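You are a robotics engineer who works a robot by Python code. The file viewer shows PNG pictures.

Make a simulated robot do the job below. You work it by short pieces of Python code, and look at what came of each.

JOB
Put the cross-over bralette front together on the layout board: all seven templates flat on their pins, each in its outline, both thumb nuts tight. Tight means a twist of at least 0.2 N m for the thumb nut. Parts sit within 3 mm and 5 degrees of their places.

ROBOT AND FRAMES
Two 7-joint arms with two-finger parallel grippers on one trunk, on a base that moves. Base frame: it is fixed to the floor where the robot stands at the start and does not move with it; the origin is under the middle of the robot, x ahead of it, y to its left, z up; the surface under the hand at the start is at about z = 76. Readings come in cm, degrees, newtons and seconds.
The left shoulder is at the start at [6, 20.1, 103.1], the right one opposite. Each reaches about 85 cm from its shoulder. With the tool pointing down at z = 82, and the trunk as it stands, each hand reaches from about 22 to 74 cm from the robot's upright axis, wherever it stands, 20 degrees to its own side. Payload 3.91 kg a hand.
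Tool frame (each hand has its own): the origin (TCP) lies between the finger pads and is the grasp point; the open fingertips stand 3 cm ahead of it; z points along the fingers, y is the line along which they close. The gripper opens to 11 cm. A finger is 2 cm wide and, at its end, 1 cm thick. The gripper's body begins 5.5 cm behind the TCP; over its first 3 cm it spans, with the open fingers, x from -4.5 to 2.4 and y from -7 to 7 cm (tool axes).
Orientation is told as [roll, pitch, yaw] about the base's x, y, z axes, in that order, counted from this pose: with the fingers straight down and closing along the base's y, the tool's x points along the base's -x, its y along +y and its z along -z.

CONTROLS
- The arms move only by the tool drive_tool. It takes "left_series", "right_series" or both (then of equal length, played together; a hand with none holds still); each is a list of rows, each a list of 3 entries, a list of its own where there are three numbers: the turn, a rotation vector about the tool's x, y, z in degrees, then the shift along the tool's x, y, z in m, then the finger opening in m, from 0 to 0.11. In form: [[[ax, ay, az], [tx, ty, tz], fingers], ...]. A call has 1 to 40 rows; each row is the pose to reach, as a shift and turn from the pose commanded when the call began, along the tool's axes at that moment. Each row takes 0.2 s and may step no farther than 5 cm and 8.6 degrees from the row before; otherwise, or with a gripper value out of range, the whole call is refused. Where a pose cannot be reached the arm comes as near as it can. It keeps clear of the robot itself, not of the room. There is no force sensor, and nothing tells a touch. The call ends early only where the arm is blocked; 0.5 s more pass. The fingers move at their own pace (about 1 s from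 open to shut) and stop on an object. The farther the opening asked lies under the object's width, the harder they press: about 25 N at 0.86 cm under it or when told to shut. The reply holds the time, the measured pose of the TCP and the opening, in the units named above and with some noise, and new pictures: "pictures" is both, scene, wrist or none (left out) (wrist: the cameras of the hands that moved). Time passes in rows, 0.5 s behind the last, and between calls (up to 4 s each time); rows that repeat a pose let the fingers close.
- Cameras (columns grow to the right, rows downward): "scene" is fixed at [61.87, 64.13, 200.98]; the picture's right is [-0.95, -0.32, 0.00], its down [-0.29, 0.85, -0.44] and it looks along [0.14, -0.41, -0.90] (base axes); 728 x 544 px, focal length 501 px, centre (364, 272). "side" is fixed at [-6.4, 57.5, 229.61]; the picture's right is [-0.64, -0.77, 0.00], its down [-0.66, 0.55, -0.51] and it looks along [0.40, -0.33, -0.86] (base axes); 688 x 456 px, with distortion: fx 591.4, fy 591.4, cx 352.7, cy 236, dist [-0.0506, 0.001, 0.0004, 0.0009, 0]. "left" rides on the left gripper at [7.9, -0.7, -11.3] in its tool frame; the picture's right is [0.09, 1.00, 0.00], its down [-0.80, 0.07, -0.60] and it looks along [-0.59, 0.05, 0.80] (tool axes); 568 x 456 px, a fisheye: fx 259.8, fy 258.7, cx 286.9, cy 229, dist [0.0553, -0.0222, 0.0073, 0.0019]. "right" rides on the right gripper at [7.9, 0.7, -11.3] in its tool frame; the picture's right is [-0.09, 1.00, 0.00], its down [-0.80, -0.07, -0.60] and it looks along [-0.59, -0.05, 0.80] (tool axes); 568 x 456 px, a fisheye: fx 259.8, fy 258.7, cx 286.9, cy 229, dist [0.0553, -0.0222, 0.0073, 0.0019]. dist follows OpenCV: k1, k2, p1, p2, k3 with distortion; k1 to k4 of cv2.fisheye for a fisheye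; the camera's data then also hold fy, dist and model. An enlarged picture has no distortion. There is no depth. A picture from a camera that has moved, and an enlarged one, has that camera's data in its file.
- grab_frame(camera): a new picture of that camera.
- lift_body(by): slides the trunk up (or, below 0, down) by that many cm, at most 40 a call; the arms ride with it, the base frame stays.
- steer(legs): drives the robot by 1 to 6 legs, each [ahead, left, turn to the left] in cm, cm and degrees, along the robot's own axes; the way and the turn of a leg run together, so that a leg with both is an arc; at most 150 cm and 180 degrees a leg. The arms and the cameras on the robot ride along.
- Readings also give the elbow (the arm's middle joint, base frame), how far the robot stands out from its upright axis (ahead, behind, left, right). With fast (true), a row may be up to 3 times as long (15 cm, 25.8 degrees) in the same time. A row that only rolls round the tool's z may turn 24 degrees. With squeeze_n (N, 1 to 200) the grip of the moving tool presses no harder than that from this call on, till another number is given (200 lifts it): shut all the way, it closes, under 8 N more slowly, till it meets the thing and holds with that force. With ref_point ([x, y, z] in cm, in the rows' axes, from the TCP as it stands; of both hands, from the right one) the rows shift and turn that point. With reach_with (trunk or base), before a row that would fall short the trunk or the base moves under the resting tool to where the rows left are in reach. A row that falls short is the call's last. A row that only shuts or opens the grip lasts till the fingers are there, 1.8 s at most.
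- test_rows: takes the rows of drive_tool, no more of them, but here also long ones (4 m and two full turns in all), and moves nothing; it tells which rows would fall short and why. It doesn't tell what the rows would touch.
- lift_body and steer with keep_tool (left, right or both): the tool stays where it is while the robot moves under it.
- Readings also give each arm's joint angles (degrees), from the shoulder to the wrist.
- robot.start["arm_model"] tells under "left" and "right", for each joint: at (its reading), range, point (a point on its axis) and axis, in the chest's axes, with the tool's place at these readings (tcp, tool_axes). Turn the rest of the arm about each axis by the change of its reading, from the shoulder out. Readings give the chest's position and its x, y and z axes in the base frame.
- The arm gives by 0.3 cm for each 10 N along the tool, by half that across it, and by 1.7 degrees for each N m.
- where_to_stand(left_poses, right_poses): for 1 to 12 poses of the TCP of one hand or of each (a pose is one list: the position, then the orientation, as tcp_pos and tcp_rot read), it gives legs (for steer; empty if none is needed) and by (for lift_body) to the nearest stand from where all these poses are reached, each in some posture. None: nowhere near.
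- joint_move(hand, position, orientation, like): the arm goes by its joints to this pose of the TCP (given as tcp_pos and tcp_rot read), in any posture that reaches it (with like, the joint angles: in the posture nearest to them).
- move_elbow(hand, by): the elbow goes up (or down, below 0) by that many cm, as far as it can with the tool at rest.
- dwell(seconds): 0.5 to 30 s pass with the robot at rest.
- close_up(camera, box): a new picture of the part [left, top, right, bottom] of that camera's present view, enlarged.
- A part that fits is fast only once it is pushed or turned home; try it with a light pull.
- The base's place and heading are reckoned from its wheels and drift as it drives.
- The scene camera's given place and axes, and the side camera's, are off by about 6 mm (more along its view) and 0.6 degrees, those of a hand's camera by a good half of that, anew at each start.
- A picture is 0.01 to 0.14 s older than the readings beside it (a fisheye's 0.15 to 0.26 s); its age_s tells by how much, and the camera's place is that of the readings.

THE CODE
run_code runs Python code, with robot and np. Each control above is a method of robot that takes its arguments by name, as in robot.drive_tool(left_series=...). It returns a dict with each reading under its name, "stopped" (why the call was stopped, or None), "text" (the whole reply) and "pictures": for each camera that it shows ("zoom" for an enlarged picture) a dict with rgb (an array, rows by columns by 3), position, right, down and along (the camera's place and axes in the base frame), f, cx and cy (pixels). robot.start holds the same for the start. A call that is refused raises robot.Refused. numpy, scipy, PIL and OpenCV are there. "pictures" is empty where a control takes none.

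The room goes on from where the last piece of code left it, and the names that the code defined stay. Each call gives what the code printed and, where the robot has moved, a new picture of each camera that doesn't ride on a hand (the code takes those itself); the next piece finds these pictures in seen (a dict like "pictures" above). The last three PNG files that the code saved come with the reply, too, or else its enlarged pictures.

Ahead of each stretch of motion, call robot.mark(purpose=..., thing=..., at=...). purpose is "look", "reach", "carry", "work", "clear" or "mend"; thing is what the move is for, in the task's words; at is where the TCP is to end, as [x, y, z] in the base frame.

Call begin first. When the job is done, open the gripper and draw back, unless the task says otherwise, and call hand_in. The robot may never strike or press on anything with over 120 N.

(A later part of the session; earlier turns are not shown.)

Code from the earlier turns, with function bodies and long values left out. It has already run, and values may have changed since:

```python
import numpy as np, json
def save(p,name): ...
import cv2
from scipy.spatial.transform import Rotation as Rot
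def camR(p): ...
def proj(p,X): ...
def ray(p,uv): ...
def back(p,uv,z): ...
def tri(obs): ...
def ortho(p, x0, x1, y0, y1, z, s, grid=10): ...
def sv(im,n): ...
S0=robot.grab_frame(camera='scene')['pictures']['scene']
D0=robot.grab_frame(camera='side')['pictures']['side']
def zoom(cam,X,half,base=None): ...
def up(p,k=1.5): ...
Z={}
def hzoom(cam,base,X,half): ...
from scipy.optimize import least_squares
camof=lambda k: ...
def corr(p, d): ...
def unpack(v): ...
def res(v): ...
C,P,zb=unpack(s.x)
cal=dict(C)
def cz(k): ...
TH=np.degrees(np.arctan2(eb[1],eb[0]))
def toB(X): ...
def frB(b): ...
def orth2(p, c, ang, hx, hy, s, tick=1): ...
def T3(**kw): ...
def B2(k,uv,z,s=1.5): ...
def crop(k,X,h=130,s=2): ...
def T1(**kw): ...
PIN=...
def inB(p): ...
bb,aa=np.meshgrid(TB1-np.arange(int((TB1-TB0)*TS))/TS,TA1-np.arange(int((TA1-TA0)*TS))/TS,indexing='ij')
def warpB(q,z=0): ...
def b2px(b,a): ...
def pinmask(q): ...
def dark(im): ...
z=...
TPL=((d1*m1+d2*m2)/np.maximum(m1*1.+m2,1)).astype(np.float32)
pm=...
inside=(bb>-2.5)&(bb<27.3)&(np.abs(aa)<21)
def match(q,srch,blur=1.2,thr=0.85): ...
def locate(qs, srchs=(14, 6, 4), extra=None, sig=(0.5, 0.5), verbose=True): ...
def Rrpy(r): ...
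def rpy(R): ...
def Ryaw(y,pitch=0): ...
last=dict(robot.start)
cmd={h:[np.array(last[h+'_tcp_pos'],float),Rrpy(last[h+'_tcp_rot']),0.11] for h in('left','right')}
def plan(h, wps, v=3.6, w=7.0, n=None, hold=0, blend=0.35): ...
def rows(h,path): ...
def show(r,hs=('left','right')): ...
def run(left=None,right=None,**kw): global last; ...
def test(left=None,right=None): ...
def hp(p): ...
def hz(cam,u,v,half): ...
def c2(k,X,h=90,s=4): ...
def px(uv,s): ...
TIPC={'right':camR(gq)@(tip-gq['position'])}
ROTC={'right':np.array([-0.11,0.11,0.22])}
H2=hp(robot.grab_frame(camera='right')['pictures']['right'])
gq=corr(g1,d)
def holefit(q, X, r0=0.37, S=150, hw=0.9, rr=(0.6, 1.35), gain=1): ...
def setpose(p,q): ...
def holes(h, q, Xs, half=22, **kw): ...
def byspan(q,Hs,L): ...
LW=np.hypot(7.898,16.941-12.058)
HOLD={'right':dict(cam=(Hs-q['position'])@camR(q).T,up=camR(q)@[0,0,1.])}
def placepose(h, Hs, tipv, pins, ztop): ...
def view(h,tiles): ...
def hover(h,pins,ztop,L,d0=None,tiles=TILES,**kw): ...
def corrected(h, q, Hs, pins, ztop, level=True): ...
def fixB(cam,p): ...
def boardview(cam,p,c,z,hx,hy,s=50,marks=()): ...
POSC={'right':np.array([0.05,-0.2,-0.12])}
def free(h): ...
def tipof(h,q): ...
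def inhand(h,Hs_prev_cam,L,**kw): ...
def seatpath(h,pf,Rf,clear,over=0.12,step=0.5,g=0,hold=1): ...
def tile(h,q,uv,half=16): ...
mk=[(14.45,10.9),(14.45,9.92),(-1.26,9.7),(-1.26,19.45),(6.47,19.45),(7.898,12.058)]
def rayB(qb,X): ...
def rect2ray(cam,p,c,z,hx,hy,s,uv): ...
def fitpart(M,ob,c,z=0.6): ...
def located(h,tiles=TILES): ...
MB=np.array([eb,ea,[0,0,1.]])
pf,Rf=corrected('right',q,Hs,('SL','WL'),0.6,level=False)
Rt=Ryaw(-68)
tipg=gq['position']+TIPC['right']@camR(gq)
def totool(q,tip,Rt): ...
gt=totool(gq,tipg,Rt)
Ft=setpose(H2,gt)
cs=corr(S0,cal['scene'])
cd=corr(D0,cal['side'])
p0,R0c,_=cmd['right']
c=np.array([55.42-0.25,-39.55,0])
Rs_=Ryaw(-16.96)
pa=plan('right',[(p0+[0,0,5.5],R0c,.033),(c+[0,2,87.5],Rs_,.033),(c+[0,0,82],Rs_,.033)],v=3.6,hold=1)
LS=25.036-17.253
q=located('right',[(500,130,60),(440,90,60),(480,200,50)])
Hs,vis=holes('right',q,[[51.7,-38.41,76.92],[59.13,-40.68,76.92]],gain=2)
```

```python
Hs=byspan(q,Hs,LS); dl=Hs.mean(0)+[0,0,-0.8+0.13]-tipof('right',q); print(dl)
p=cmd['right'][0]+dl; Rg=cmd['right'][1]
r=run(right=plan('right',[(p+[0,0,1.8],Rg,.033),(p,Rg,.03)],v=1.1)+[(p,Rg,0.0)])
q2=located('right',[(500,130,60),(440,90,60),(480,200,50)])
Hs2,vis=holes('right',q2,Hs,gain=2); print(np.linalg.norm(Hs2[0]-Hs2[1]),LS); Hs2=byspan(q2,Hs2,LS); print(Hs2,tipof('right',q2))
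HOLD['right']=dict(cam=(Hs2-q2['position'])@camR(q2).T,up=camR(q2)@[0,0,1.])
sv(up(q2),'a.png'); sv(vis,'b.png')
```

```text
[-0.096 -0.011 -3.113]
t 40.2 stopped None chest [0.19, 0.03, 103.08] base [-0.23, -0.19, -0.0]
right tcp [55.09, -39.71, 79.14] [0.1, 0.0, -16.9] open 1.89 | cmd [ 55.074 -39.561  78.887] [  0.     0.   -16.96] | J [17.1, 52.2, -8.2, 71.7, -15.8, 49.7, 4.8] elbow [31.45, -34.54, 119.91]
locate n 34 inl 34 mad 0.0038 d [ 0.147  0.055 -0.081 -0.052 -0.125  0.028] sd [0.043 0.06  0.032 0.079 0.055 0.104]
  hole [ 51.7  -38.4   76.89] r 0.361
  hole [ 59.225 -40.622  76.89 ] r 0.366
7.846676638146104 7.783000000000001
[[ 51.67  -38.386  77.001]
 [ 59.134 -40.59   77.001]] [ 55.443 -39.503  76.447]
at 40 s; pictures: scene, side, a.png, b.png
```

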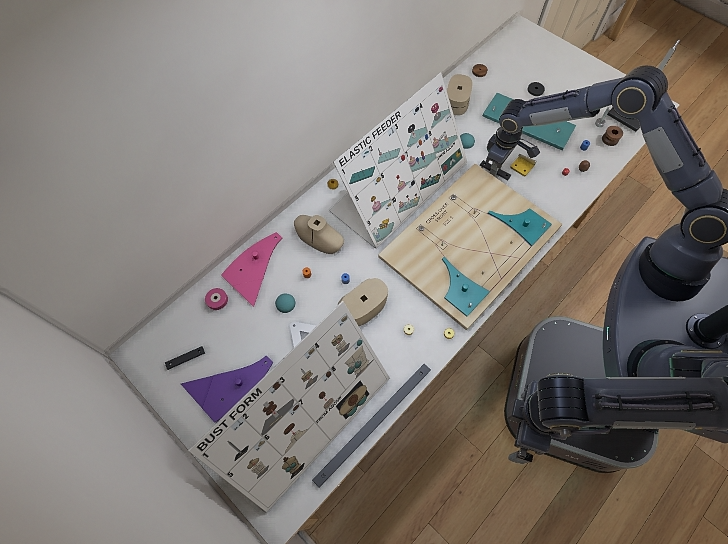

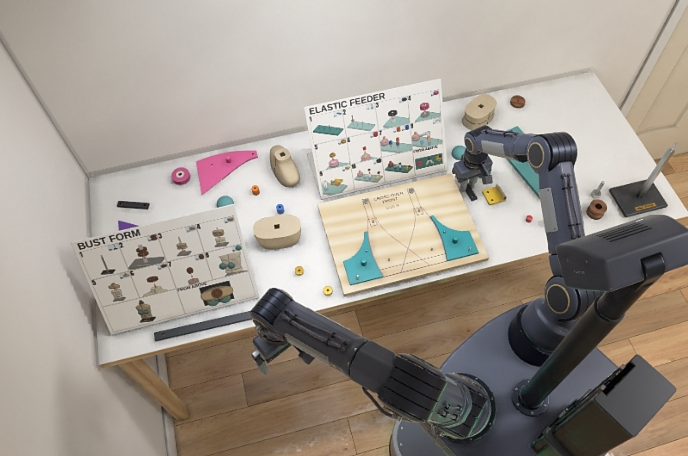

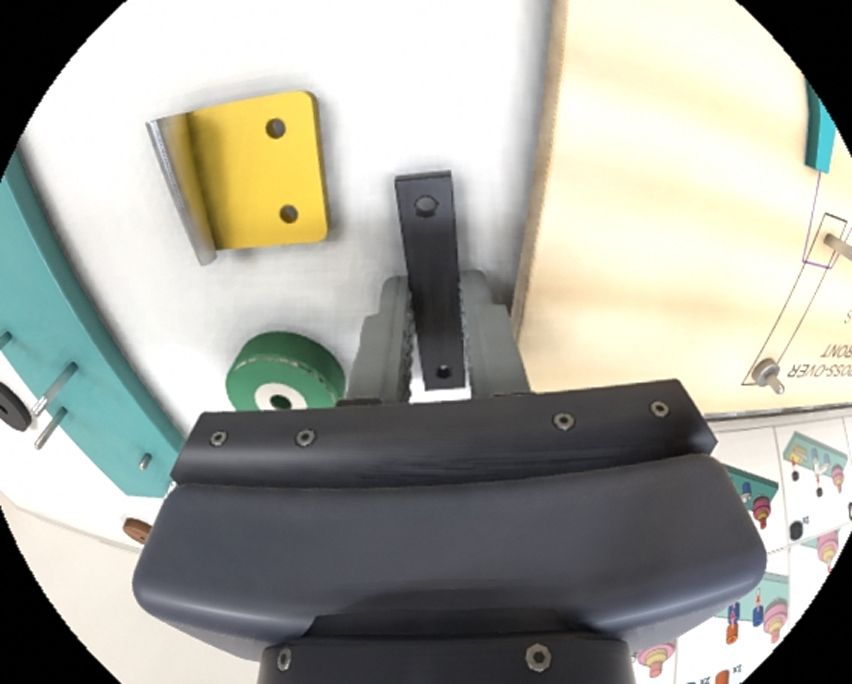

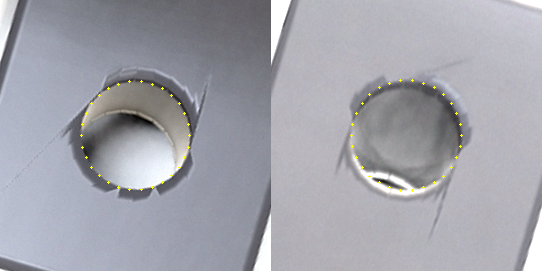

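```python
def R2(a): a=np.radians(a); return np.array([[np.cos(a),-np.sin(a)],[np.sin(a),np.cos(a)]])
def Vm(a):
    t=np.radians(a)
    return np.eye(2) if abs(t)<1e-6 else np.array([[np.sin(t),-(1-np.cos(t))],[1-np.cos(t),np.sin(t)]])/t
hB=-28.; cB=np.array([-7.3,45.2])-R2(hB)@[5.9,20.1]; print('centre',cB)
x0=np.array(last['robot x, y, heading']); tgt=frB([cB[0],cB[1],0])[:2]; turn=TH+hB-x0[2]
leg=np.linalg.solve(Vm(turn),R2(-x0[2])@(tgt-x0[:2])); print(tgt,turn,leg)
ptsR={'Rh':cmd['right'][0][:2],'Lh':cmd['left'][0][:2],'plateL':[15,23],'plateR':[15,-23],'plateF':[18,0],'baseL':[23,20],'backL':[-28,20],'backR':[-28,-20]}
for s_ in np.linspace(0,1,6):
    c=x0[:2]+Vm(turn*s_)@leg*s_; print(round(s_,1),{k:toB(np.r_[c+R2(turn*s_)@np.array(v_),0])[:2].round(0).tolist() for k,v_ in ptsR.items()})
shl=cB+R2(hB)@[5.9,20.1]; shr=cB+R2(hB)@[5.9,-20.1]
for n,b in dict(pink=(53.3,45.7),purp=(29.1,72.2),s2=(44.3,77.6),pp=(9.2,-6.6)).items(): print(n,np.linalg.norm(np.r_[shl-b,114.1-100.5]))
print(np.linalg.norm(np.r_[shr-(21.1,-7.3),114.1-102]))
```

```text
centre [-21.946  30.223]
[37.667 29.483] -52.43144320409851 [21.637 44.913]
0.0 {'Rh': [22.0, -26.0], 'Lh': [-26.0, 40.0], 'plateL': [-40.0, 15.0], 'plateR': [-21.0, -27.0], 'plateF': [-28.0, -5.0], 'baseL': [-32.0, 15.0], 'backL': [-78.0, -6.0], 'backR': [-61.0, -42.0]}
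0.2 {'Rh': [20.0, -28.0], 'Lh': [-15.0, 46.0], 'plateL': [-34.0, 23.0], 'plateR': [-23.0, -21.0], 'plateF': [-26.0, 2.0], 'baseL': [-26.0, 22.0], 'backL': [-75.0, 10.0], 'backR': [-65.0, -29.0]}
0.4 {'Rh': [17.0, -29.0], 'Lh': [-4.0, 50.0], 'plateL': [-27.0, 31.0], 'plateR': [-24.0, -15.0], 'plateF': [-22.0, 8.0], 'baseL': [-18.0, 28.0], 'backL': [-69.0, 25.0], 'backR': [-67.0, -15.0]}
0.6 {'Rh': [14.0, -30.0], 'Lh': [8.0, 51.0], 'plateL': [-18.0, 37.0], 'plateR': [-23.0, -9.0], 'plateF': [-18.0, 14.0], 'baseL': [-10.0, 33.0], 'backL': [-61.0, 39.0], 'backR': [-66.0, -1.0]}
0.8 {'Rh': [11.0, -31.0], 'Lh': [20.0, 51.0], 'plateL': [-8.0, 41.0], 'plateR': [-22.0, -3.0], 'plateF': [-12.0, 18.0], 'baseL': [-1.0, 36.0], 'backL': [-50.0, 51.0], 'backR': [-62.0, 13.0]}
1.0 {'Rh': [8.0, -31.0], 'Lh': [31.0, 48.0], 'plateL': [2.0, 43.0], 'plateR': [-19.0, 3.0], 'plateF': [-6.0, 22.0], 'baseL': [8.0, 37.0], 'backL': [-37.0, 61.0], 'backR': [-56.0, 26.0]}
pink 62.109339072316644
purp 47.31722730676429
s2 62.42819875665162
pp 56.03971805782039
51.67505005459851
at 40 s; pictures: none, as the robot has not moved
```

```python
def rebase(r):
    # the commanded poses ride with the chest
    global last
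    def M(x): 
        b=x['robot x, y, heading']; return np.array([b[0],b[1],x['chest position'][2]]),Rot.from_euler('z',b[2],degrees=True).as_matrix()
    (p0,R0_),(p1,R1_)=M(last),M(r)
    for h in cmd: cmd[h]=[p1+R1_@R0_.T@(cmd[h][0]-p0),R1_@R0_.T@cmd[h][1],cmd[h][2]]
    last=r; show(r); print(r['text'].split('\n')[0], r['trunk travel left (down, up)'], r['stands out'])
robot.mark(purpose='carry',thing='right strap template',at=(cmd['right'][0]+[0,0,11]).tolist())
r=robot.lift_body(by=11); rebase(r)
assert r['stopped'] is None and r['right_opening']>1.5
robot.mark(purpose='reach',thing='purple cup template',at=[101.5,46.5,80.0])
r=robot.steer(legs=[[float(leg[0]),float(leg[1]),float(turn)]]); rebase(r)
L1=hp(robot.grab_frame(camera='left')['pictures']['left']); sv(up(L1),'a.png')
```

```text
t 42.1 stopped None chest [0.17, -0.04, 114.01] base [-0.23, -0.19, -0.0]
left tcp [38.82, 40.62, 116.39] [0.0, 0.2, 0.0] open 11.02 | cmd [ 38.77  40.47 116.18] [0.  0.1 0. ] | J [17.2, 6.3, -2.2, 93.2, -19.3, 74.6, -15.2] elbow [9.52, 32.55, 145.16]
right tcp [55.07, -39.57, 90.04] [0.1, 0.1, -16.9] open 1.89 | cmd [ 55.074 -39.561  89.817] [  0.     0.   -16.96] | J [17.7, 52.1, -7.2, 71.9, -16.9, 49.7, 5.4] elbow [31.2, -34.7, 130.98]
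time: 42.1 [-58.5, 0.5] [60.0, 28.7, 47.5, 45.7]
t 45.4 stopped None chest [37.39, 29.42, 114.06] base [36.99, 29.41, -53.0]
left tcp [93.03, 23.12, 116.45] [0.0, 0.1, -52.8] open 11.02 | cmd [ 92.933  22.733 116.23 ] [  0.    0.1 -53. ] | J [17.1, 6.2, -2.2, 93.1, -19.4, 74.6, -15.1] elbow [69.01, 41.93, 145.14]
right tcp [39.0, -38.32, 90.06] [0.2, 0.0, -69.8] open 1.89 | cmd [ 38.83  -38.452  89.867] [  0.     0.   -69.96] | J [17.7, 52.1, -7.2, 71.9, -16.9, 49.8, 5.4] elbow [28.52, -16.52, 130.76]
time: 45.4 [-58.5, 0.5] [60.0, 28.7, 47.5, 45.7]
at 45 s; pictures: scene, side, a.png
```

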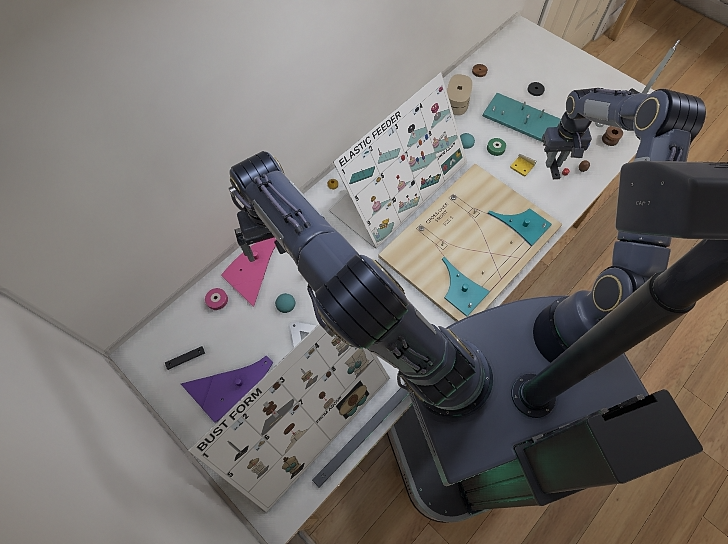

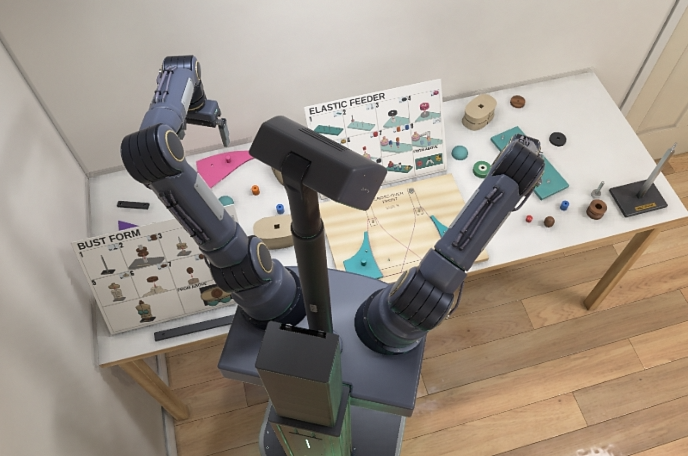

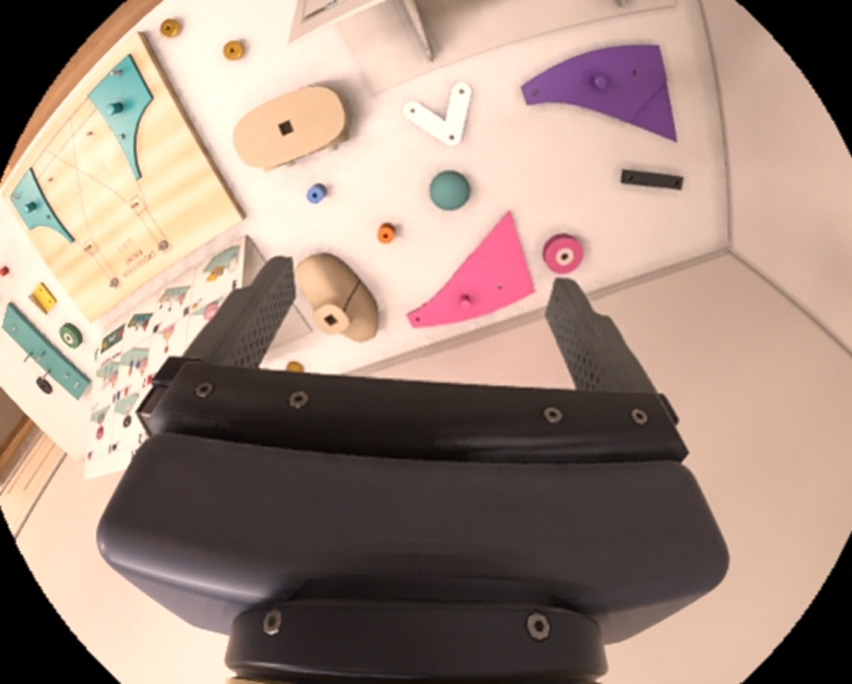

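```python
DR=[np.zeros(3),np.eye(3)]   # true = DR[1] @ odo + DR[0]
def o2t(p):
    q=dict(p); q['position']=DR[1]@np.asarray(p['position'])+DR[0]; q['right'],q['down'],q['along']=camR(p)@DR[1].T; return q
def coarse(qbs,rng=3.0):
    acc_=np.zeros(bb.shape,np.float32)
    for qb in qbs:
        im,m=warpB(qb); acc_=np.maximum(acc_,np.minimum(dark(im),0.3)*m)
    A=cv2.GaussianBlur(cv2.resize(acc_,None,fx=1/3,fy=1/3,interpolation=cv2.INTER_AREA),(0,0),1.2); A-=cv2.GaussianBlur(A,(0,0),5)
    Tm=cv2.GaussianBlur(cv2.resize(np.minimum(TPL,0.3)*inside*(pm==0),None,fx=1/3,fy=1/3,interpolation=cv2.INTER_AREA).astype(np.float32),(0,0),1.2)
    k=int(rng*10); Ap=np.pad(A,k); best=(-1e9,)
    c=np.array(b2px(10,0))/3
    for ang in np.arange(-3,3.01,0.25):
        Tr=cv2.warpAffine(Tm,cv2.getRotationMatrix2D(tuple(c),ang,1),Tm.shape[::-1]); s=cv2.matchTemplate(Ap,Tr,cv2.TM_CCORR)
        y,x=np.unravel_index(s.argmax(),s.shape)
        if s[y,x]>best[0]: best=(s[y,x],ang,-(y-k)/10,-(x-k)/10)
    _,ang,db,da=best; print('coarse',best)
    Rz=Rot.from_euler('z',-ang,degrees=True).as_matrix(); c3=np.array([10,0,0.]); q=dict(qbs[0])
    q['position']=Rz@(q['position']-c3-[db,da,0])+c3; q['right'],q['down'],q['along']=camR(q)@Rz.T; return q
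def fromB(qb):
    q=dict(qb); q['position']=frB(qb['position']); q['right'],q['down'],q['along']=camR(qb)@MB; return q
def findboard(h,tiles,rng=3.0):
    F,zs=view(h,tiles); G=o2t(corr(F,np.r_[POSC[h],ROTC[h]])); Fb=inB(G)
    Fb=coarse([setpose(z,Fb) for z in zs],rng); d,M=locate([Fb]+[setpose(z,Fb) for z in zs],sig=(2,2)); return fromB(corr(Fb,d)),F
POSC['left']=np.zeros(3); ROTC['left']=np.zeros(3)
qL,FL=findboard('left',[(60,110,40),(100,150,35),(70,160,35),(100,90,35)])
FR=hp(robot.grab_frame(camera='right')['pictures']['right']); sv(up(FR),'a.png')
def delta(qt,qo):
    Rd=camR(qt).T@camR(qo); return qt['position']-qo['position'],np.degrees(Rot.from_matrix(Rd).as_rotvec())
print(delta(qL,FL))
```

```text
coarse (np.float32(66.90798), np.float64(-0.5), np.float64(-1.2), np.float64(-1.0))
locate n 364 inl 364 mad 0.0044 d [ 0.024 -0.312 -0.611 -0.073  0.442 -0.472] sd [0.01  0.018 0.02  0.013 0.015 0.011]
(array([0.75 , 1.185, 0.307]), array([-0.003, -0.106,  1.142]))
at 45 s; pictures: a.png
```

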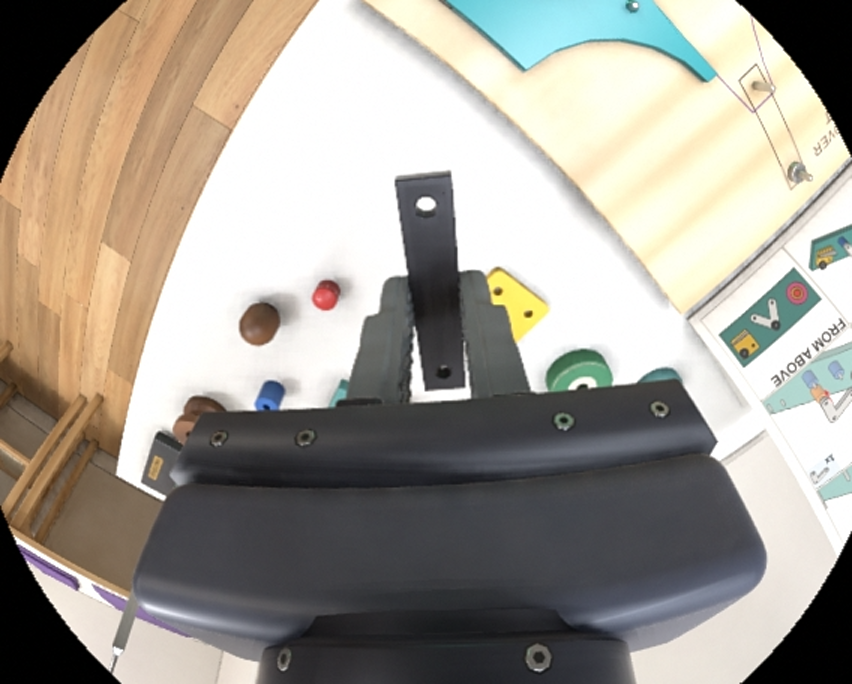

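```python
qR,FR=findboard('right',[(520,90,45),(500,50,45)])
print(delta(qR,corr(FR,np.r_[POSC['right'],ROTC['right']])))
oL=FL['position']; oR=corr(FR,np.r_[POSC['right'],ROTC['right']])['position']
a=np.arctan2(*(qL['position']-qR['position'])[[1,0]])-np.arctan2(*(oL-oR)[[1,0]]); print('yaw from positions',np.degrees(a))
# features with the left camera
Hp,v1=holes('left',qL,[[114.84,17.72,76.716],[109.89,4.87,76.716]],half=12); Hu,v2=holes('left',qL,[[103.86,51.73,76.716],[97.48,39.54,76.716]],half=12); Hq,v3=holes('left',qL,[[120.33,47.98,76.92],[114.9,42.47,76.92]],half=12,gain=2)
sv(np.vstack([v1,v2,v3]),'a.png')
z=setpose(hz('left',390,70,85),qL); sv(up(z,1.5),'b.png'); ZB=z
z1=setpose(hz('left',130,200,60),qL); z2=setpose(hz('left',385,215,60),qL); sv(np.hstack([up(z1,1),up(z2,1)]),'c.png')
```

```text
coarse (np.float32(20.168493), np.float64(-0.75), np.float64(-0.9), np.float64(-1.1))
locate n 175 inl 175 mad 0.0005 d [-0.049 -0.034 -0.099 -0.025 -0.09   0.074] sd [0.009 0.027 0.032 0.032 0.032 0.036]
(array([1.451, 0.492, 0.059]), array([-0.031,  0.02 ,  0.637]))
yaw from positions 0.7176030573716342
Traceback (most recent call last):
  File "code49", line 7, in <module>
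    Hp,v1=holes('left',qL,[[114.84,17.72,76.716],[109.89,4.87,76.716]],half=12); Hu,v2=holes('left',qL,[[103.86,51.73,76.716],[97.48,39.54,76.716]],half=12); Hq,v3=holes('left',qL,[[120.33,47.98,76.92],[114.9,42.47,76.92]],half=12,gain=2)
          ~~~~~^^^^^^^^^^^^^^^^^^^^^^^^^^^^^^^^^^^^^^^^^^^^^^^^^^^^^^^^^^^^^^^^
  File "code25", line 28, in holes
    u,v=proj(q,X)[0]; z=setpose(hz(h,u,v,half),q); Y,r,im=holefit(z,X,**kw); out.append(Y); vis.append(im); print('  hole',Y,'r',round(r,3))
                                ~~^^^^^^^^^^^^
  File "code22", line 5, in hz
    return hp(robot.close_up(camera=cam,box=[u-half,v-half,u+half,v+half])['pictures']['zoom'])
              ~~~~~~~~~~~~~~^^^^^^^^^^^^^^^^^^^^^^^^^^^^^^^^^^^^^^^^^^^^^^
Refused: the op, or a key or number that it needs
at 45 s; pictures: 271_zoom.png, 272_zoom.png
```

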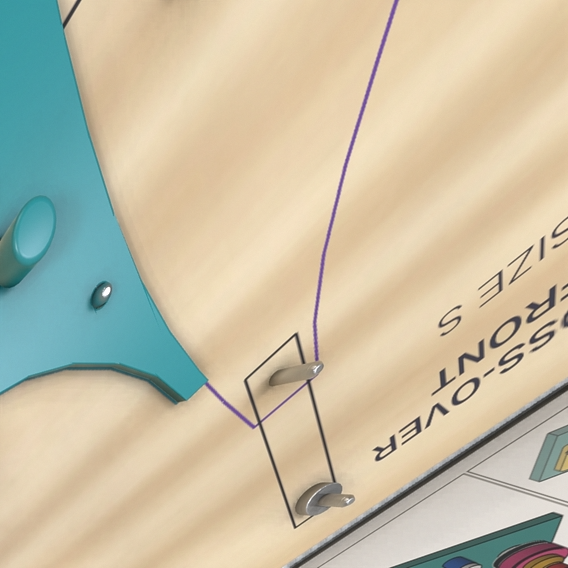

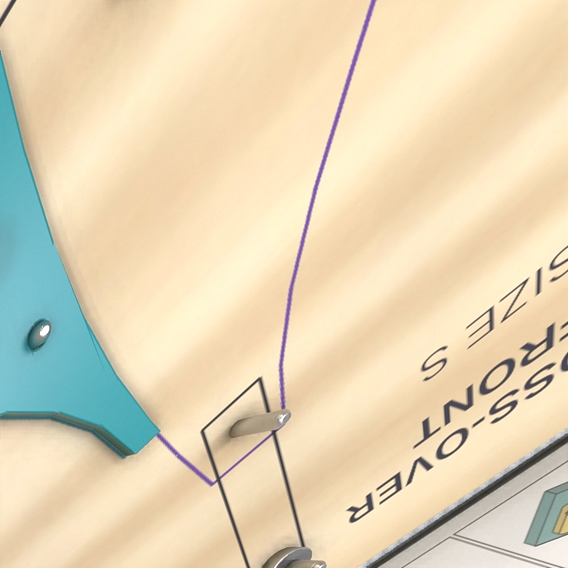

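```python
Rd=Rot.from_euler('z',0.68,degrees=True).as_matrix(); DR=[qR['position']-Rd@oR,Rd]; DR[0][2]=0
G=o2t(FL); dp,dr=delta(qL,G); print(dp,dr); POSC['left']=camR(G)@dp; ROTC['left']=camR(G)@dr; print(POSC,ROTC, delta(qL,corr(G,np.r_[POSC['left'],ROTC['left']])))
print(proj(qL,[[114.84,17.72,76.716]]))
Hp,v1=holes('left',qL,[[114.84,17.72,76.716],[109.89,4.87,76.716]],half=16); Hu,v2=holes('left',qL,[[103.86,51.73,76.716],[97.48,39.54,76.716]],half=16); Hq,v3=holes('left',qL,[[120.33,47.98,76.92],[114.9,42.47,76.92]],half=16,gain=2)
sv(np.vstack([v1,v2,v3]),'a.png')
z=setpose(hz('left',370,75,100),qL); sv(up(z,1.5),'b.png'); ZB=z
z1=setpose(hz('left',165,210,50),qL); z2=setpose(hz('left',385,215,50),qL); sv(np.hstack([up(z1,1),up(z2,1)]),'c.png')
```

```text
[0.012 0.095 0.307] [-0.002 -0.106  0.462]
{'right': array([ 0.05, -0.2 , -0.12]), 'left': array([ 0.073,  0.132, -0.283])} {'right': array([-0.14,  0.  ,  0.18]), 'left': array([-0.073,  0.335, -0.327])} (array([0., 0., 0.]), array([-0., -0.,  0.]))
[[744.807 638.535]]
Traceback (most recent call last):
  File "code50", line 5, in <module>
    Hp,v1=holes('left',qL,[[114.84,17.72,76.716],[109.89,4.87,76.716]],half=16); Hu,v2=holes('left',qL,[[103.86,51.73,76.716],[97.48,39.54,76.716]],half=16); Hq,v3=holes('left',qL,[[120.33,47.98,76.92],[114.9,42.47,76.92]],half=16,gain=2)
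          ~~~~~^^^^^^^^^^^^^^^^^^^^^^^^^^^^^^^^^^^^^^^^^^^^^^^^^^^^^^^^^^^^^^^^
  File "code25", line 28, in holes
    u,v=proj(q,X)[0]; z=setpose(hz(h,u,v,half),q); Y,r,im=holefit(z,X,**kw); out.append(Y); vis.append(im); print('  hole',Y,'r',round(r,3))
                                ~~^^^^^^^^^^^^
  File "code22", line 5, in hz
    return hp(robot.close_up(camera=cam,box=[u-half,v-half,u+half,v+half])['pictures']['zoom'])
              ~~~~~~~~~~~~~~^^^^^^^^^^^^^^^^^^^^^^^^^^^^^^^^^^^^^^^^^^^^^^
Refused: the op, or a key or number that it needs
at 45 s; pictures: none, as the robot has not moved
```

```python
qL=setpose(FL,qL)
def findboard(h,tiles,rng=3.0):
    F,zs=view(h,tiles); G=o2t(corr(F,np.r_[POSC[h],ROTC[h]])); Fb=inB(G)
    Fb=setpose(Fb,coarse([setpose(z,Fb) for z in zs],rng)); d,M=locate([Fb]+[setpose(z,Fb) for z in zs],sig=(2,2)); return fromB(corr(Fb,d)),F
Hp,v1=holes('left',qL,[[114.84,17.72,76.716],[109.89,4.87,76.716]],half=16); Hu,v2=holes('left',qL,[[103.86,51.73,76.716],[97.48,39.54,76.716]],half=16); Hq,v3=holes('left',qL,[[120.33,47.98,76.92],[114.9,42.47,76.92]],half=16,gain=2)
sv(np.vstack([v1,v2,v3]),'a.png')
z=setpose(hz('left',370,85,85),qL); sv(up(z,1.5),'b.png'); ZB=z
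z1=setpose(hz('left',165,210,50),qL); z2=setpose(hz('left',385,215,50),qL); sv(np.hstack([up(z1,1),up(z2,1)]),'c.png')
```

```text
hole [115.014  17.694  76.716] r 0.362
  hole [110.022   4.852  76.716] r 0.361
  hole [103.897  51.79   76.716] r 0.367
  hole [97.566 39.561 76.716] r 0.38
  hole [120.521  47.998  76.92 ] r 0.378
  hole [115.053  42.497  76.92 ] r 0.374
at 45 s; pictures: a.png, b.png, c.png
```

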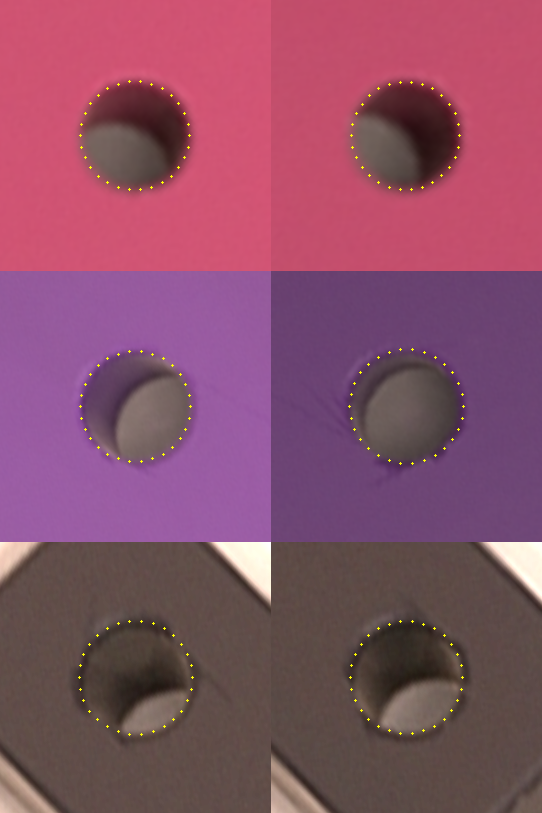

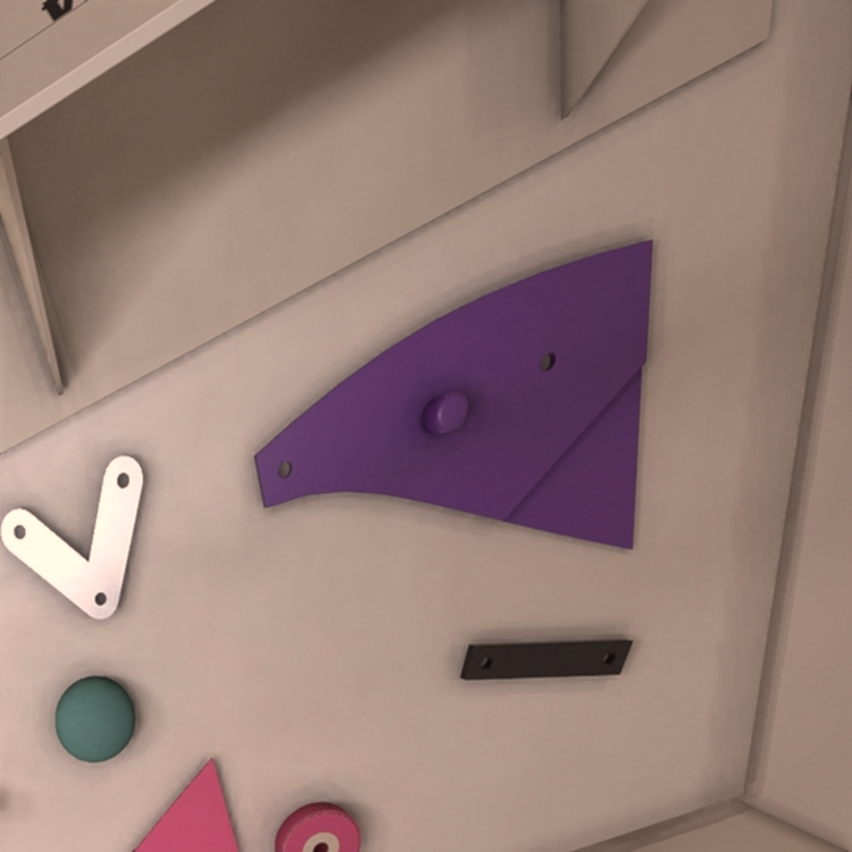

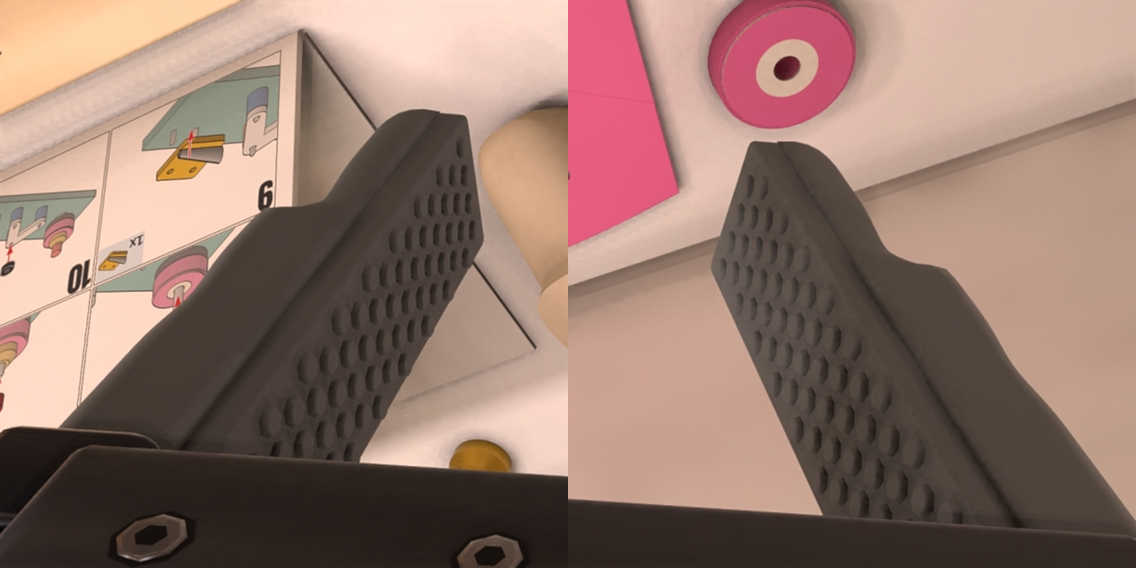

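```python
Rtool=DR[1]@Rrpy(last['left_tcp_rot']); hy_=11.02/2+0.094
obs_=[(z1,(465,115),(0.968,-hy_)),(z1,(483,243),(-0.968,-hy_)),(z2,(183,142),(0.968,hy_)),(z2,(144,266),(-0.968,hy_))]
s=least_squares(lambda t:np.concatenate([np.cross(t+Rtool@[x,y,0],ray(z_,uv)[0]) for z_,uv,(x,y) in obs_]),Rtool@[-7.9,.7,14.3]); print(s.x,s.fun.round(3),'cam in tool',-Rtool.T@s.x+[0,0,3])
TIPC['left']=camR(qL)@s.x; print(TIPC)
def t2o(X): return (np.asarray(X,float)-DR[0])@DR[1]
def Rt2o(R): return DR[1].T@R
print('tip-cmd',t2o(tipof('left',qL))+[0,0,3]-cmd['left'][0])
print('sign base/ribs',toB(back(ZB,[px(p,1.5) for p in [(0,453),(768,40),(63,393),(565,117)]],76.3)))
print('sign top',toB(back(ZB,[px(p,1.5) for p in [(0,137),(215,0)]],102.3)))
LC=np.hypot(17.253-3.515,7.338-6.588); print(LC,np.linalg.norm(Hp[0]-Hp[1]),np.linalg.norm(Hu[0]-Hu[1]))
def topart(Hs,pins,X):
    Pw=np.array([[PIN[n][0],PIN[n][1],0] for n in pins]); a=np.arctan2(*(Pw[1]-Pw[0])[[1,0]])-np.arctan2(*(Hs[1]-Hs[0])[[1,0]])
    return Rot.from_euler('z',a).apply(np.atleast_2d(X)-Hs.mean(0))+Pw.mean(0),np.degrees(a)
Ku=back(ZB,px((452,411),1.5),78.716)[0]; print('purple knob',Ku,toB(Ku),topart(Hu,('PU','CR'),Ku))
print('purple corners',topart(Hu,('PU','CR'),back(ZB,[px(p,1.5) for p in [(652,240),(255,456),(265,507),(645,363),(504,521)]],76.716))[0],topart(Hu,('PU','CR'),back(ZB,px((633,548),1.5),76.42))[0])
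Kp=np.array([112.573,12.437,78.7]); print('pink knob',topart(np.array([[114.843,17.717,0],[109.891,4.873,0]]),('PK','CL'),Kp))
# arm model
AM=robot.start['arm_model']
def fk(h,J):
    m=AM[h]; R=np.eye(3); t=np.zeros(3); pts=[]
    for i in range(7):
        p=np.array(m['point'][i]); pts.append(R@p+t); Ri=Rot.from_rotvec(np.array(m['axis'][i])/np.linalg.norm(m['axis'][i])*np.radians(J[i]-m['at'][i])).as_matrix()
        t=R@(p-Ri@p)+t; R=R@Ri
    return R@np.array(m['tcp'])+t,R@np.array(m['tool_axes']).T,np.array(pts)
def chest(r): return np.array(r['chest position']),np.array(r['chest axes']).T
for h in cmd:
    p,R,pts=fk(h,last[h+'_joint angles']); c,A=chest(last); print(h,c+A@p,rpy(A@R),last[h+'_tcp_pos'],c+A@pts[3])
```

```text
[  5.161  -5.799 -14.632] [-0.024 -0.004  0.002 -0.042 -0.033  0.019  0.007  0.024  0.002  0.043  0.032  0.023] cam in tool [  7.772  -0.513 -11.619]
{'right': array([ 0.244, -2.035, 16.075]), 'left': array([-0.267, -2.451, 16.38 ])}
tip-cmd [-0.078  0.561  0.175]
sign base/ribs [[21.696 49.649 -1.816]
 [21.422 87.266 -1.816]
 [20.656 53.872 -1.816]
 [20.421 78.932 -1.816]]
sign top [[17.61  53.23  24.184]
 [17.598 58.346 24.184]]
13.758457180948742 13.777753155820346 13.77014007122918
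purple knob [101.566  46.651  78.716] [29.131 72.283  0.6  ] (array([[ 9.151, -6.603,  2.   ]]), np.float64(114.24453582505981))
purple corners [[-1.269 -9.406  0.   ]
 [18.653 -8.559  0.   ]
 [18.657 -6.044  0.   ]
 [-1.239 -4.555  0.   ]
 [ 5.927 -0.078  0.   ]] [[-1.28   4.343 -0.296]]
pink knob (array([[ 9.258,  6.683, 78.7  ]]), np.float64(114.20898111500735))
left [ 92.906  23.277 116.523] [  0.074  -0.046 -52.826] [93.03, 23.12, 116.45] [ 69.075  41.68  145.276]
right [ 38.846 -38.076  90.144] [  0.049  -0.018 -69.758] [39.0, -38.32, 90.06] [ 28.503 -16.6   130.779]
at 45 s; pictures: none, as the robot has not moved
```

```python
zb_=inB(ZB)
for uv in [(565,117),(606,60),(648,0)]:
    v_=ray(zb_,px(uv,1.5))[0]; t=(78.93-zb_['position'][1])/v_[1]; print(zb_['position']+t*v_+[0,0,zb])
Ftl=setpose(FL,totool(qL,tipof('left',qL),Rtool))
for uv in [(200,363),(300,373),(430,384),(560,389),(660,392)]: print('body edge on plate',back(Ftl,px(uv,1.5),0.45))
def Bo(b,a,z): return t2o(frB([b,a,z-zb]))          # board place (z absolute) -> wheel frame
def Ro(psi,pitch=0): return Rt2o(Ryaw(TH+psi,pitch))
def oB(X): return toB(DR[1]@np.asarray(X,float)+DR[0])+[0,0,zb]
def ik(h,p,R,J0,c,A,W=None):
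    J=np.array(J0,float); lo,hi=np.array(AM[h]['range']).T
    pt=A.T@(p-c); Rt=A.T@R
    for it in range(30):
        pp,RR,_=fk(h,J); e=np.r_[pt-pp,20*Rot.from_matrix(Rt@RR.T).as_rotvec()]
        if np.linalg.norm(e)<1e-2: break
        Jm=np.zeros((6,7))
        for i in range(7):
            K=J.copy(); K[i]+=.1; p2,R2_,_=fk(h,K); Jm[:,i]=np.r_[p2-pp,20*Rot.from_matrix(R2_@RR.T).as_rotvec()]/.1
        J=np.clip(J+np.clip(Jm.T@np.linalg.solve(Jm@Jm.T+1e-4*np.eye(6),e),-8,8),lo,hi)
    return J,np.linalg.norm(e)
def segd(A_,B_,P_): 
    t=np.clip(((P_-A_)@(B_-A_))/((B_-A_)@(B_-A_)),0,1); return np.linalg.norm(P_-(A_+t[:,None]*(B_-A_)),axis=1).min()
g_=np.linspace(0,1,28); SIGN=np.array([[2.8+14.8*t,45.3+42*u,76.1+26.3*t] for t in g_ for u in np.linspace(0,1,43)]+[[31+15.3*t,20-42*u,76.1+26*t] for t in g_ for u in np.linspace(0,1,43)]+[[20.6-3*t,a_,76.1+26*t] for t in g_ for a_ in(53.9,78.9)])
def sim(h,path,every=2,J=None):
    J=last[h+'_joint angles'] if J is None else J; c,A=chest(last)
    for i,(p,R,g) in enumerate(path):
        J,e=ik(h,p,R,J,c,A); pts=np.array([oB(c+A@x) for x in fk(h,J)[2]])
        hand=np.array([oB(p+R@[x,y,z]) for x,y,z in [(10.7,-2.2,-12),(10.7,2.2,-12),(2.4,7,-6),(2.4,-7,-6),(-2.4,7,-6),(-2.4,-7,-6),(-6,0,-9),(0,0,3)]])
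        if i%every==0 or i==len(path)-1: print(i,oB(p).round(1),'J',J.round(0),'e%.2f'%e,'elb',pts[3].round(0),'up %.1f fore %.1f wrist %.1f hand %.1f'%(segd(pts[1],pts[3],SIGN),segd(pts[3],pts[5],SIGN),segd(pts[5],oB(p),SIGN),np.linalg.norm(hand[:,None]-SIGN,axis=2).min()))
    return J
offL=np.array([-0.08,0.5,0.2])
pa=plan('left',[(Bo(35,67,104)-offL,Ro(-44),.06),(Bo(33,72,91)-offL,Ro(-48),.045),(Bo(29.15,72.25,83.5)-offL,Ro(-48),.04)],v=3.4,hold=1)
sim('left',pa); test(left=pa)
```

```text
[20.421 78.93  76.304]
[19.598 78.93  79.355]
[18.847 78.93  81.973]
body edge on plate [[ -5.936 -12.047   0.45 ]]
body edge on plate [[-5.961 -6.052  0.45 ]]
body edge on plate [[-6.017  0.855  0.45 ]]
body edge on plate [[-5.819  8.015  0.45 ]]
body edge on plate [[-5.716 14.742  0.45 ]]
0 [ 31.6  49.  115.8] J [ 18.   7.  -2.  93. -19.  74. -16.] e0.01 elb [  2.  55. 145.] up 27.3 fore 36.5 wrist 19.3 hand 17.4
2 [ 32.5  53.5 112.7] J [ 24.   9.  -6.  93. -18.  68. -29.] e0.00 elb [  4.  55. 145.] up 27.3 fore 34.1 wrist 18.1 hand 16.6
4 [ 33.6  58.8 109.1] J [ 31.  14.  -8.  91. -15.  63. -43.] e0.00 elb [  6.  56. 144.] up 27.3 fore 31.5 wrist 17.4 hand 16.1
6 [ 34.7  64.  105.6] J [ 38.  19. -10.  87. -12.  60. -56.] e0.00 elb [  9.  57. 142.] up 27.3 fore 29.1 wrist 17.4 hand 14.1
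8 [ 34.8  67.7 100.8] J [ 45.  25. -10.  85. -10.  54. -66.] e0.00 elb [ 11.  59. 139.] up 26.9 fore 25.5 wrist 17.2 hand 11.5
10 [33.9 70.  94.9] J [ 50.  31.  -9.  86.  -8.  47. -71.] e0.00 elb [ 13.  60. 137.] up 26.2 fore 20.7 wrist 16.3 hand 8.6
12 [32.3 71.6 89. ] J [ 54.  37.  -9.  87.  -7.  39. -76.] e0.00 elb [ 15.  62. 134.] up 25.2 fore 16.1 wrist 14.8 hand 5.8
14 [29.8 71.8 84. ] J [ 58.  42.  -8.  90.  -7.  31. -78.] e0.00 elb [ 16.  64. 131.] up 24.2 fore 11.8 wrist 12.2 hand 2.8
16 [29.4 71.8 83.3] J [ 58.  42.  -8.  90.  -7.  30. -78.] e0.01 elb [ 16.  64. 131.] up 24.0 fore 11.2 wrist 11.8 hand 2.3
17 every row is in reach
at 45 s; pictures: scene, side
```

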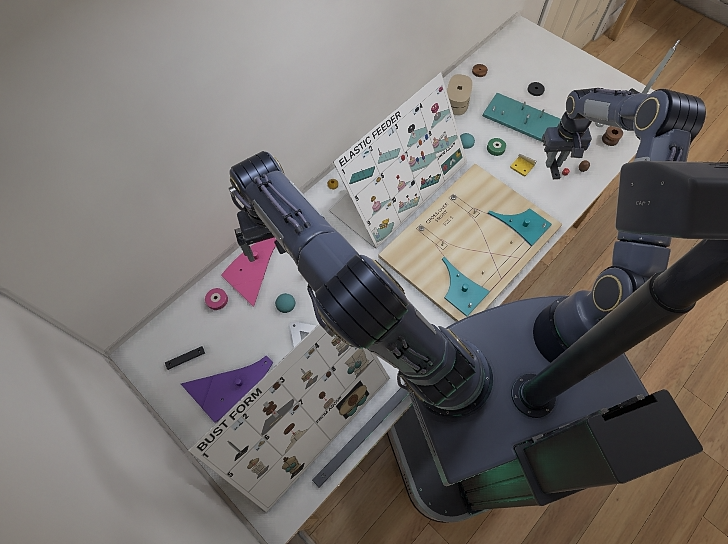

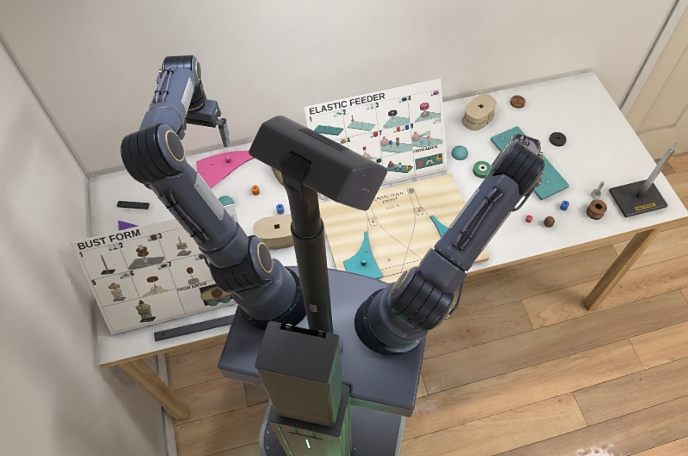

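```python
SIGN=np.array([[2.8+14.8*t,45.3+42*u,76.1+26.3*t] for t in g_ for u in np.linspace(0,1,43)]+[[31+15.3*t,20-42*u,76.1+26*t] for t in g_ for u in np.linspace(0,1,43)]+[[20.6-5.3*t,a_,76.1+19*t] for t in g_ for a_ in(53.9,78.9)])
offL=np.array([-0.05,0.3,0.2])
pa=plan('left',[(Bo(35,67,104)-offL,Ro(-40),.06),(Bo(33,72,90)-offL,Ro(-42),.045),(Bo(29.15,72.25,83.2)-offL,Ro(-42),.04)],v=3.2,hold=1)
sim('left',pa[-6:],1)
r=run(left=pa)
def free(h):
    F=hp(robot.grab_frame(camera=h)['pictures'][h]); return o2t(corr(F,np.r_[POSC[h],ROTC[h]]))
q=free('left'); sv(up(q),'a.png')
Hs,vis=holes('left',q,Hu); print(np.linalg.norm(Hs[0]-Hs[1])); Hs=byspan(q,Hs,LC); sv(vis,'b.png'); print(Hs,Hu,tipof('left',q))
```

```text
0 [33.3 71.3 91. ] J [ 58.  35.  -1.  85. -14.  43. -64.] e0.00 elb [ 14.  63. 134.] up 25.6 fore 17.8 wrist 15.7 hand 6.3
1 [32.3 71.8 88.3] J [ 60.  38.  -1.  86. -14.  39. -65.] e0.00 elb [ 14.  64. 133.] up 25.2 fore 15.6 wrist 14.7 hand 5.7
2 [30.8 71.9 85.6] J [ 61.  40.  -1.  88. -15.  35. -66.] e0.00 elb [ 15.  65. 132.] up 24.7 fore 13.2 wrist 13.2 hand 5.6
3 [29.7 72.  83.7] J [ 63.  42.  -1.  89. -15.  31. -66.] e0.00 elb [ 15.  65. 131.] up 24.3 fore 11.4 wrist 12.1 hand 5.1
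4 [29.3 72.  83. ] J [ 63.  43.  -2.  90. -15.  30. -66.] e0.01 elb [ 15.  66. 130.] up 24.1 fore 10.9 wrist 11.7 hand 4.6
5 [29.3 72.  83. ] J [ 63.  43.  -2.  90. -15.  30. -66.] e0.01 elb [ 15.  66. 130.] up 24.1 fore 10.9 wrist 11.7 hand 4.6
t 50.2 stopped None chest [37.41, 29.46, 114.06] base [36.98, 29.41, -53.0]
left tcp [101.15, 45.6, 83.31] [0.0, 0.0, -67.0] open 4.11 | cmd [101.076  45.067  83.   ] [  0.      0.    -67.111] | J [58.7, 42.1, -8.6, 90.2, -5.7, 29.9, -73.9] elbow [85.24, 43.74, 131.17]
  hole [103.953  52.013  76.716] r 0.366
  hole [97.581 39.754 76.716] r 0.363
13.815970520765537
[[103.928  52.021  76.792]
 [ 97.583  39.813  76.792]] [[103.897  51.79   76.716]
 [ 97.566  39.561  76.716]] [101.43   47.073  80.364]
at 50 s; pictures: scene, side, a.png, b.png
```

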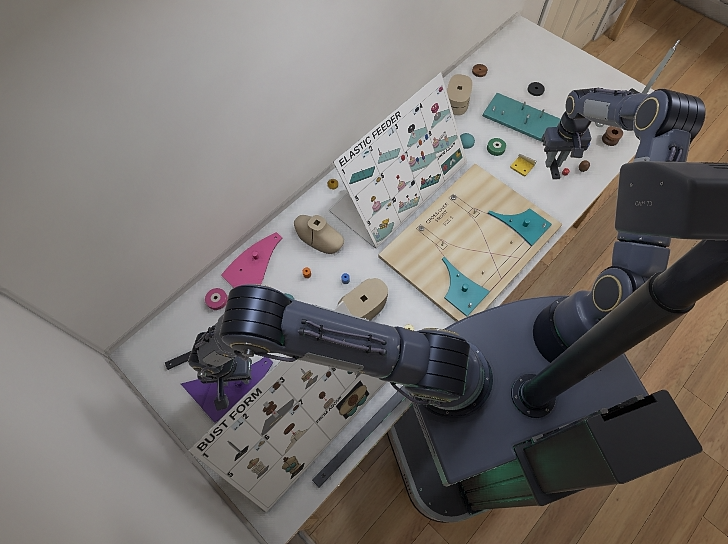

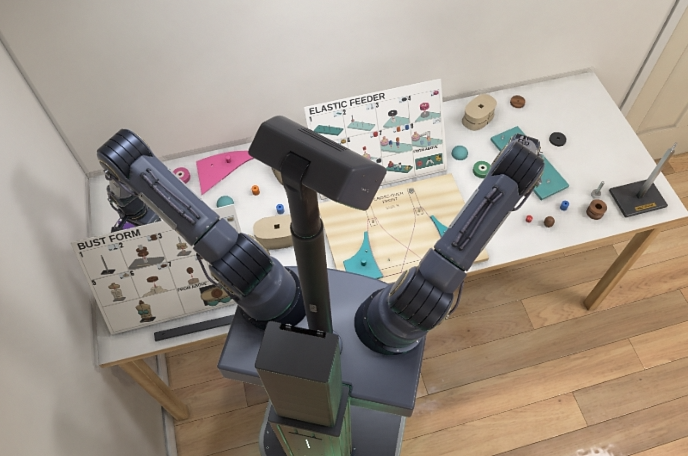

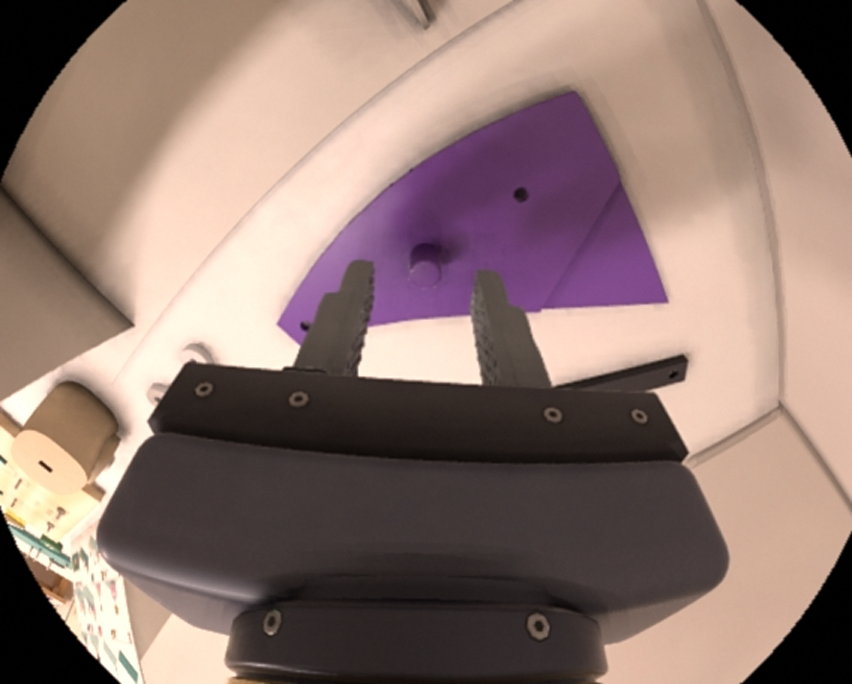

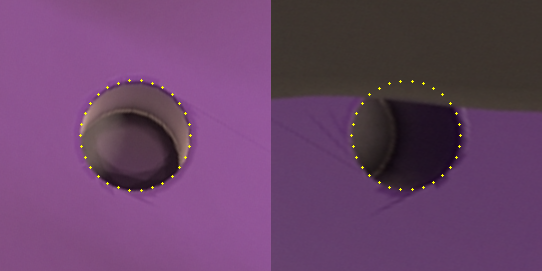

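```python
def frompart(Hs,pins,X,dz=0):
    Pw=np.array([[PIN[n][0],PIN[n][1],0] for n in pins]); a=np.arctan2(*(Pw[1]-Pw[0])[[1,0]])-np.arctan2(*(Hs[1]-Hs[0])[[1,0]])
    return Rot.from_euler('z',-a).apply(np.array([X[0],X[1],dz])-Pw.mean(0))+Hs.mean(0)
K=frompart(Hs,('PU','CR'),(9.17,-6.62))
Kt,rr,im=holefit(tile('left',q,proj(q,K+[0,0,2])[0],24),K+[0,0,1.95],r0=0.78,hw=1.5,S=100); print(K,Kt,rr)
dl=np.r_[Kt[:2] if np.linalg.norm((Kt-K)[:2])<0.2 else K[:2],K[2]+0.45]-tipof('left',q); print(dl)
p=cmd['left'][0]+dl@DR[1]; Rg=cmd['left'][1]
r=run(left=plan('left',[(p+[0,0,1.8],Rg,.036),(p,Rg,.03)],v=1.3)+[(p,Rg,0.0)])
q,Hs=inhand('left',(Hs-dl-q['position'])@camR(q).T,LC); sv(im,'c.png')
```

```text
[101.568  46.882  76.792] [101.592  46.843  78.742] 0.779979502716398
[ 0.162 -0.23  -3.122]
t 52.2 stopped None chest [37.41, 29.46, 114.06] base [36.98, 29.41, -53.0]
left tcp [101.17, 45.31, 80.14] [-0.3, 0.3, -66.8] open 1.5 | cmd [101.235  44.836  79.878] [  0.      0.    -67.111] | J [59.3, 47.2, -8.4, 87.6, -5.7, 27.8, -73.5] elbow [86.86, 43.55, 128.36]
  hole [103.97   51.716  76.655] r 0.365
  hole [97.591 39.503 76.663] r 0.362
span 13.778243833106915
holes [[103.962  51.718  76.677]
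 [ 97.592  39.523  76.684]] tip [101.614  46.606  77.107]
at 52 s; pictures: scene, side, a.png, b.png, c.png
```

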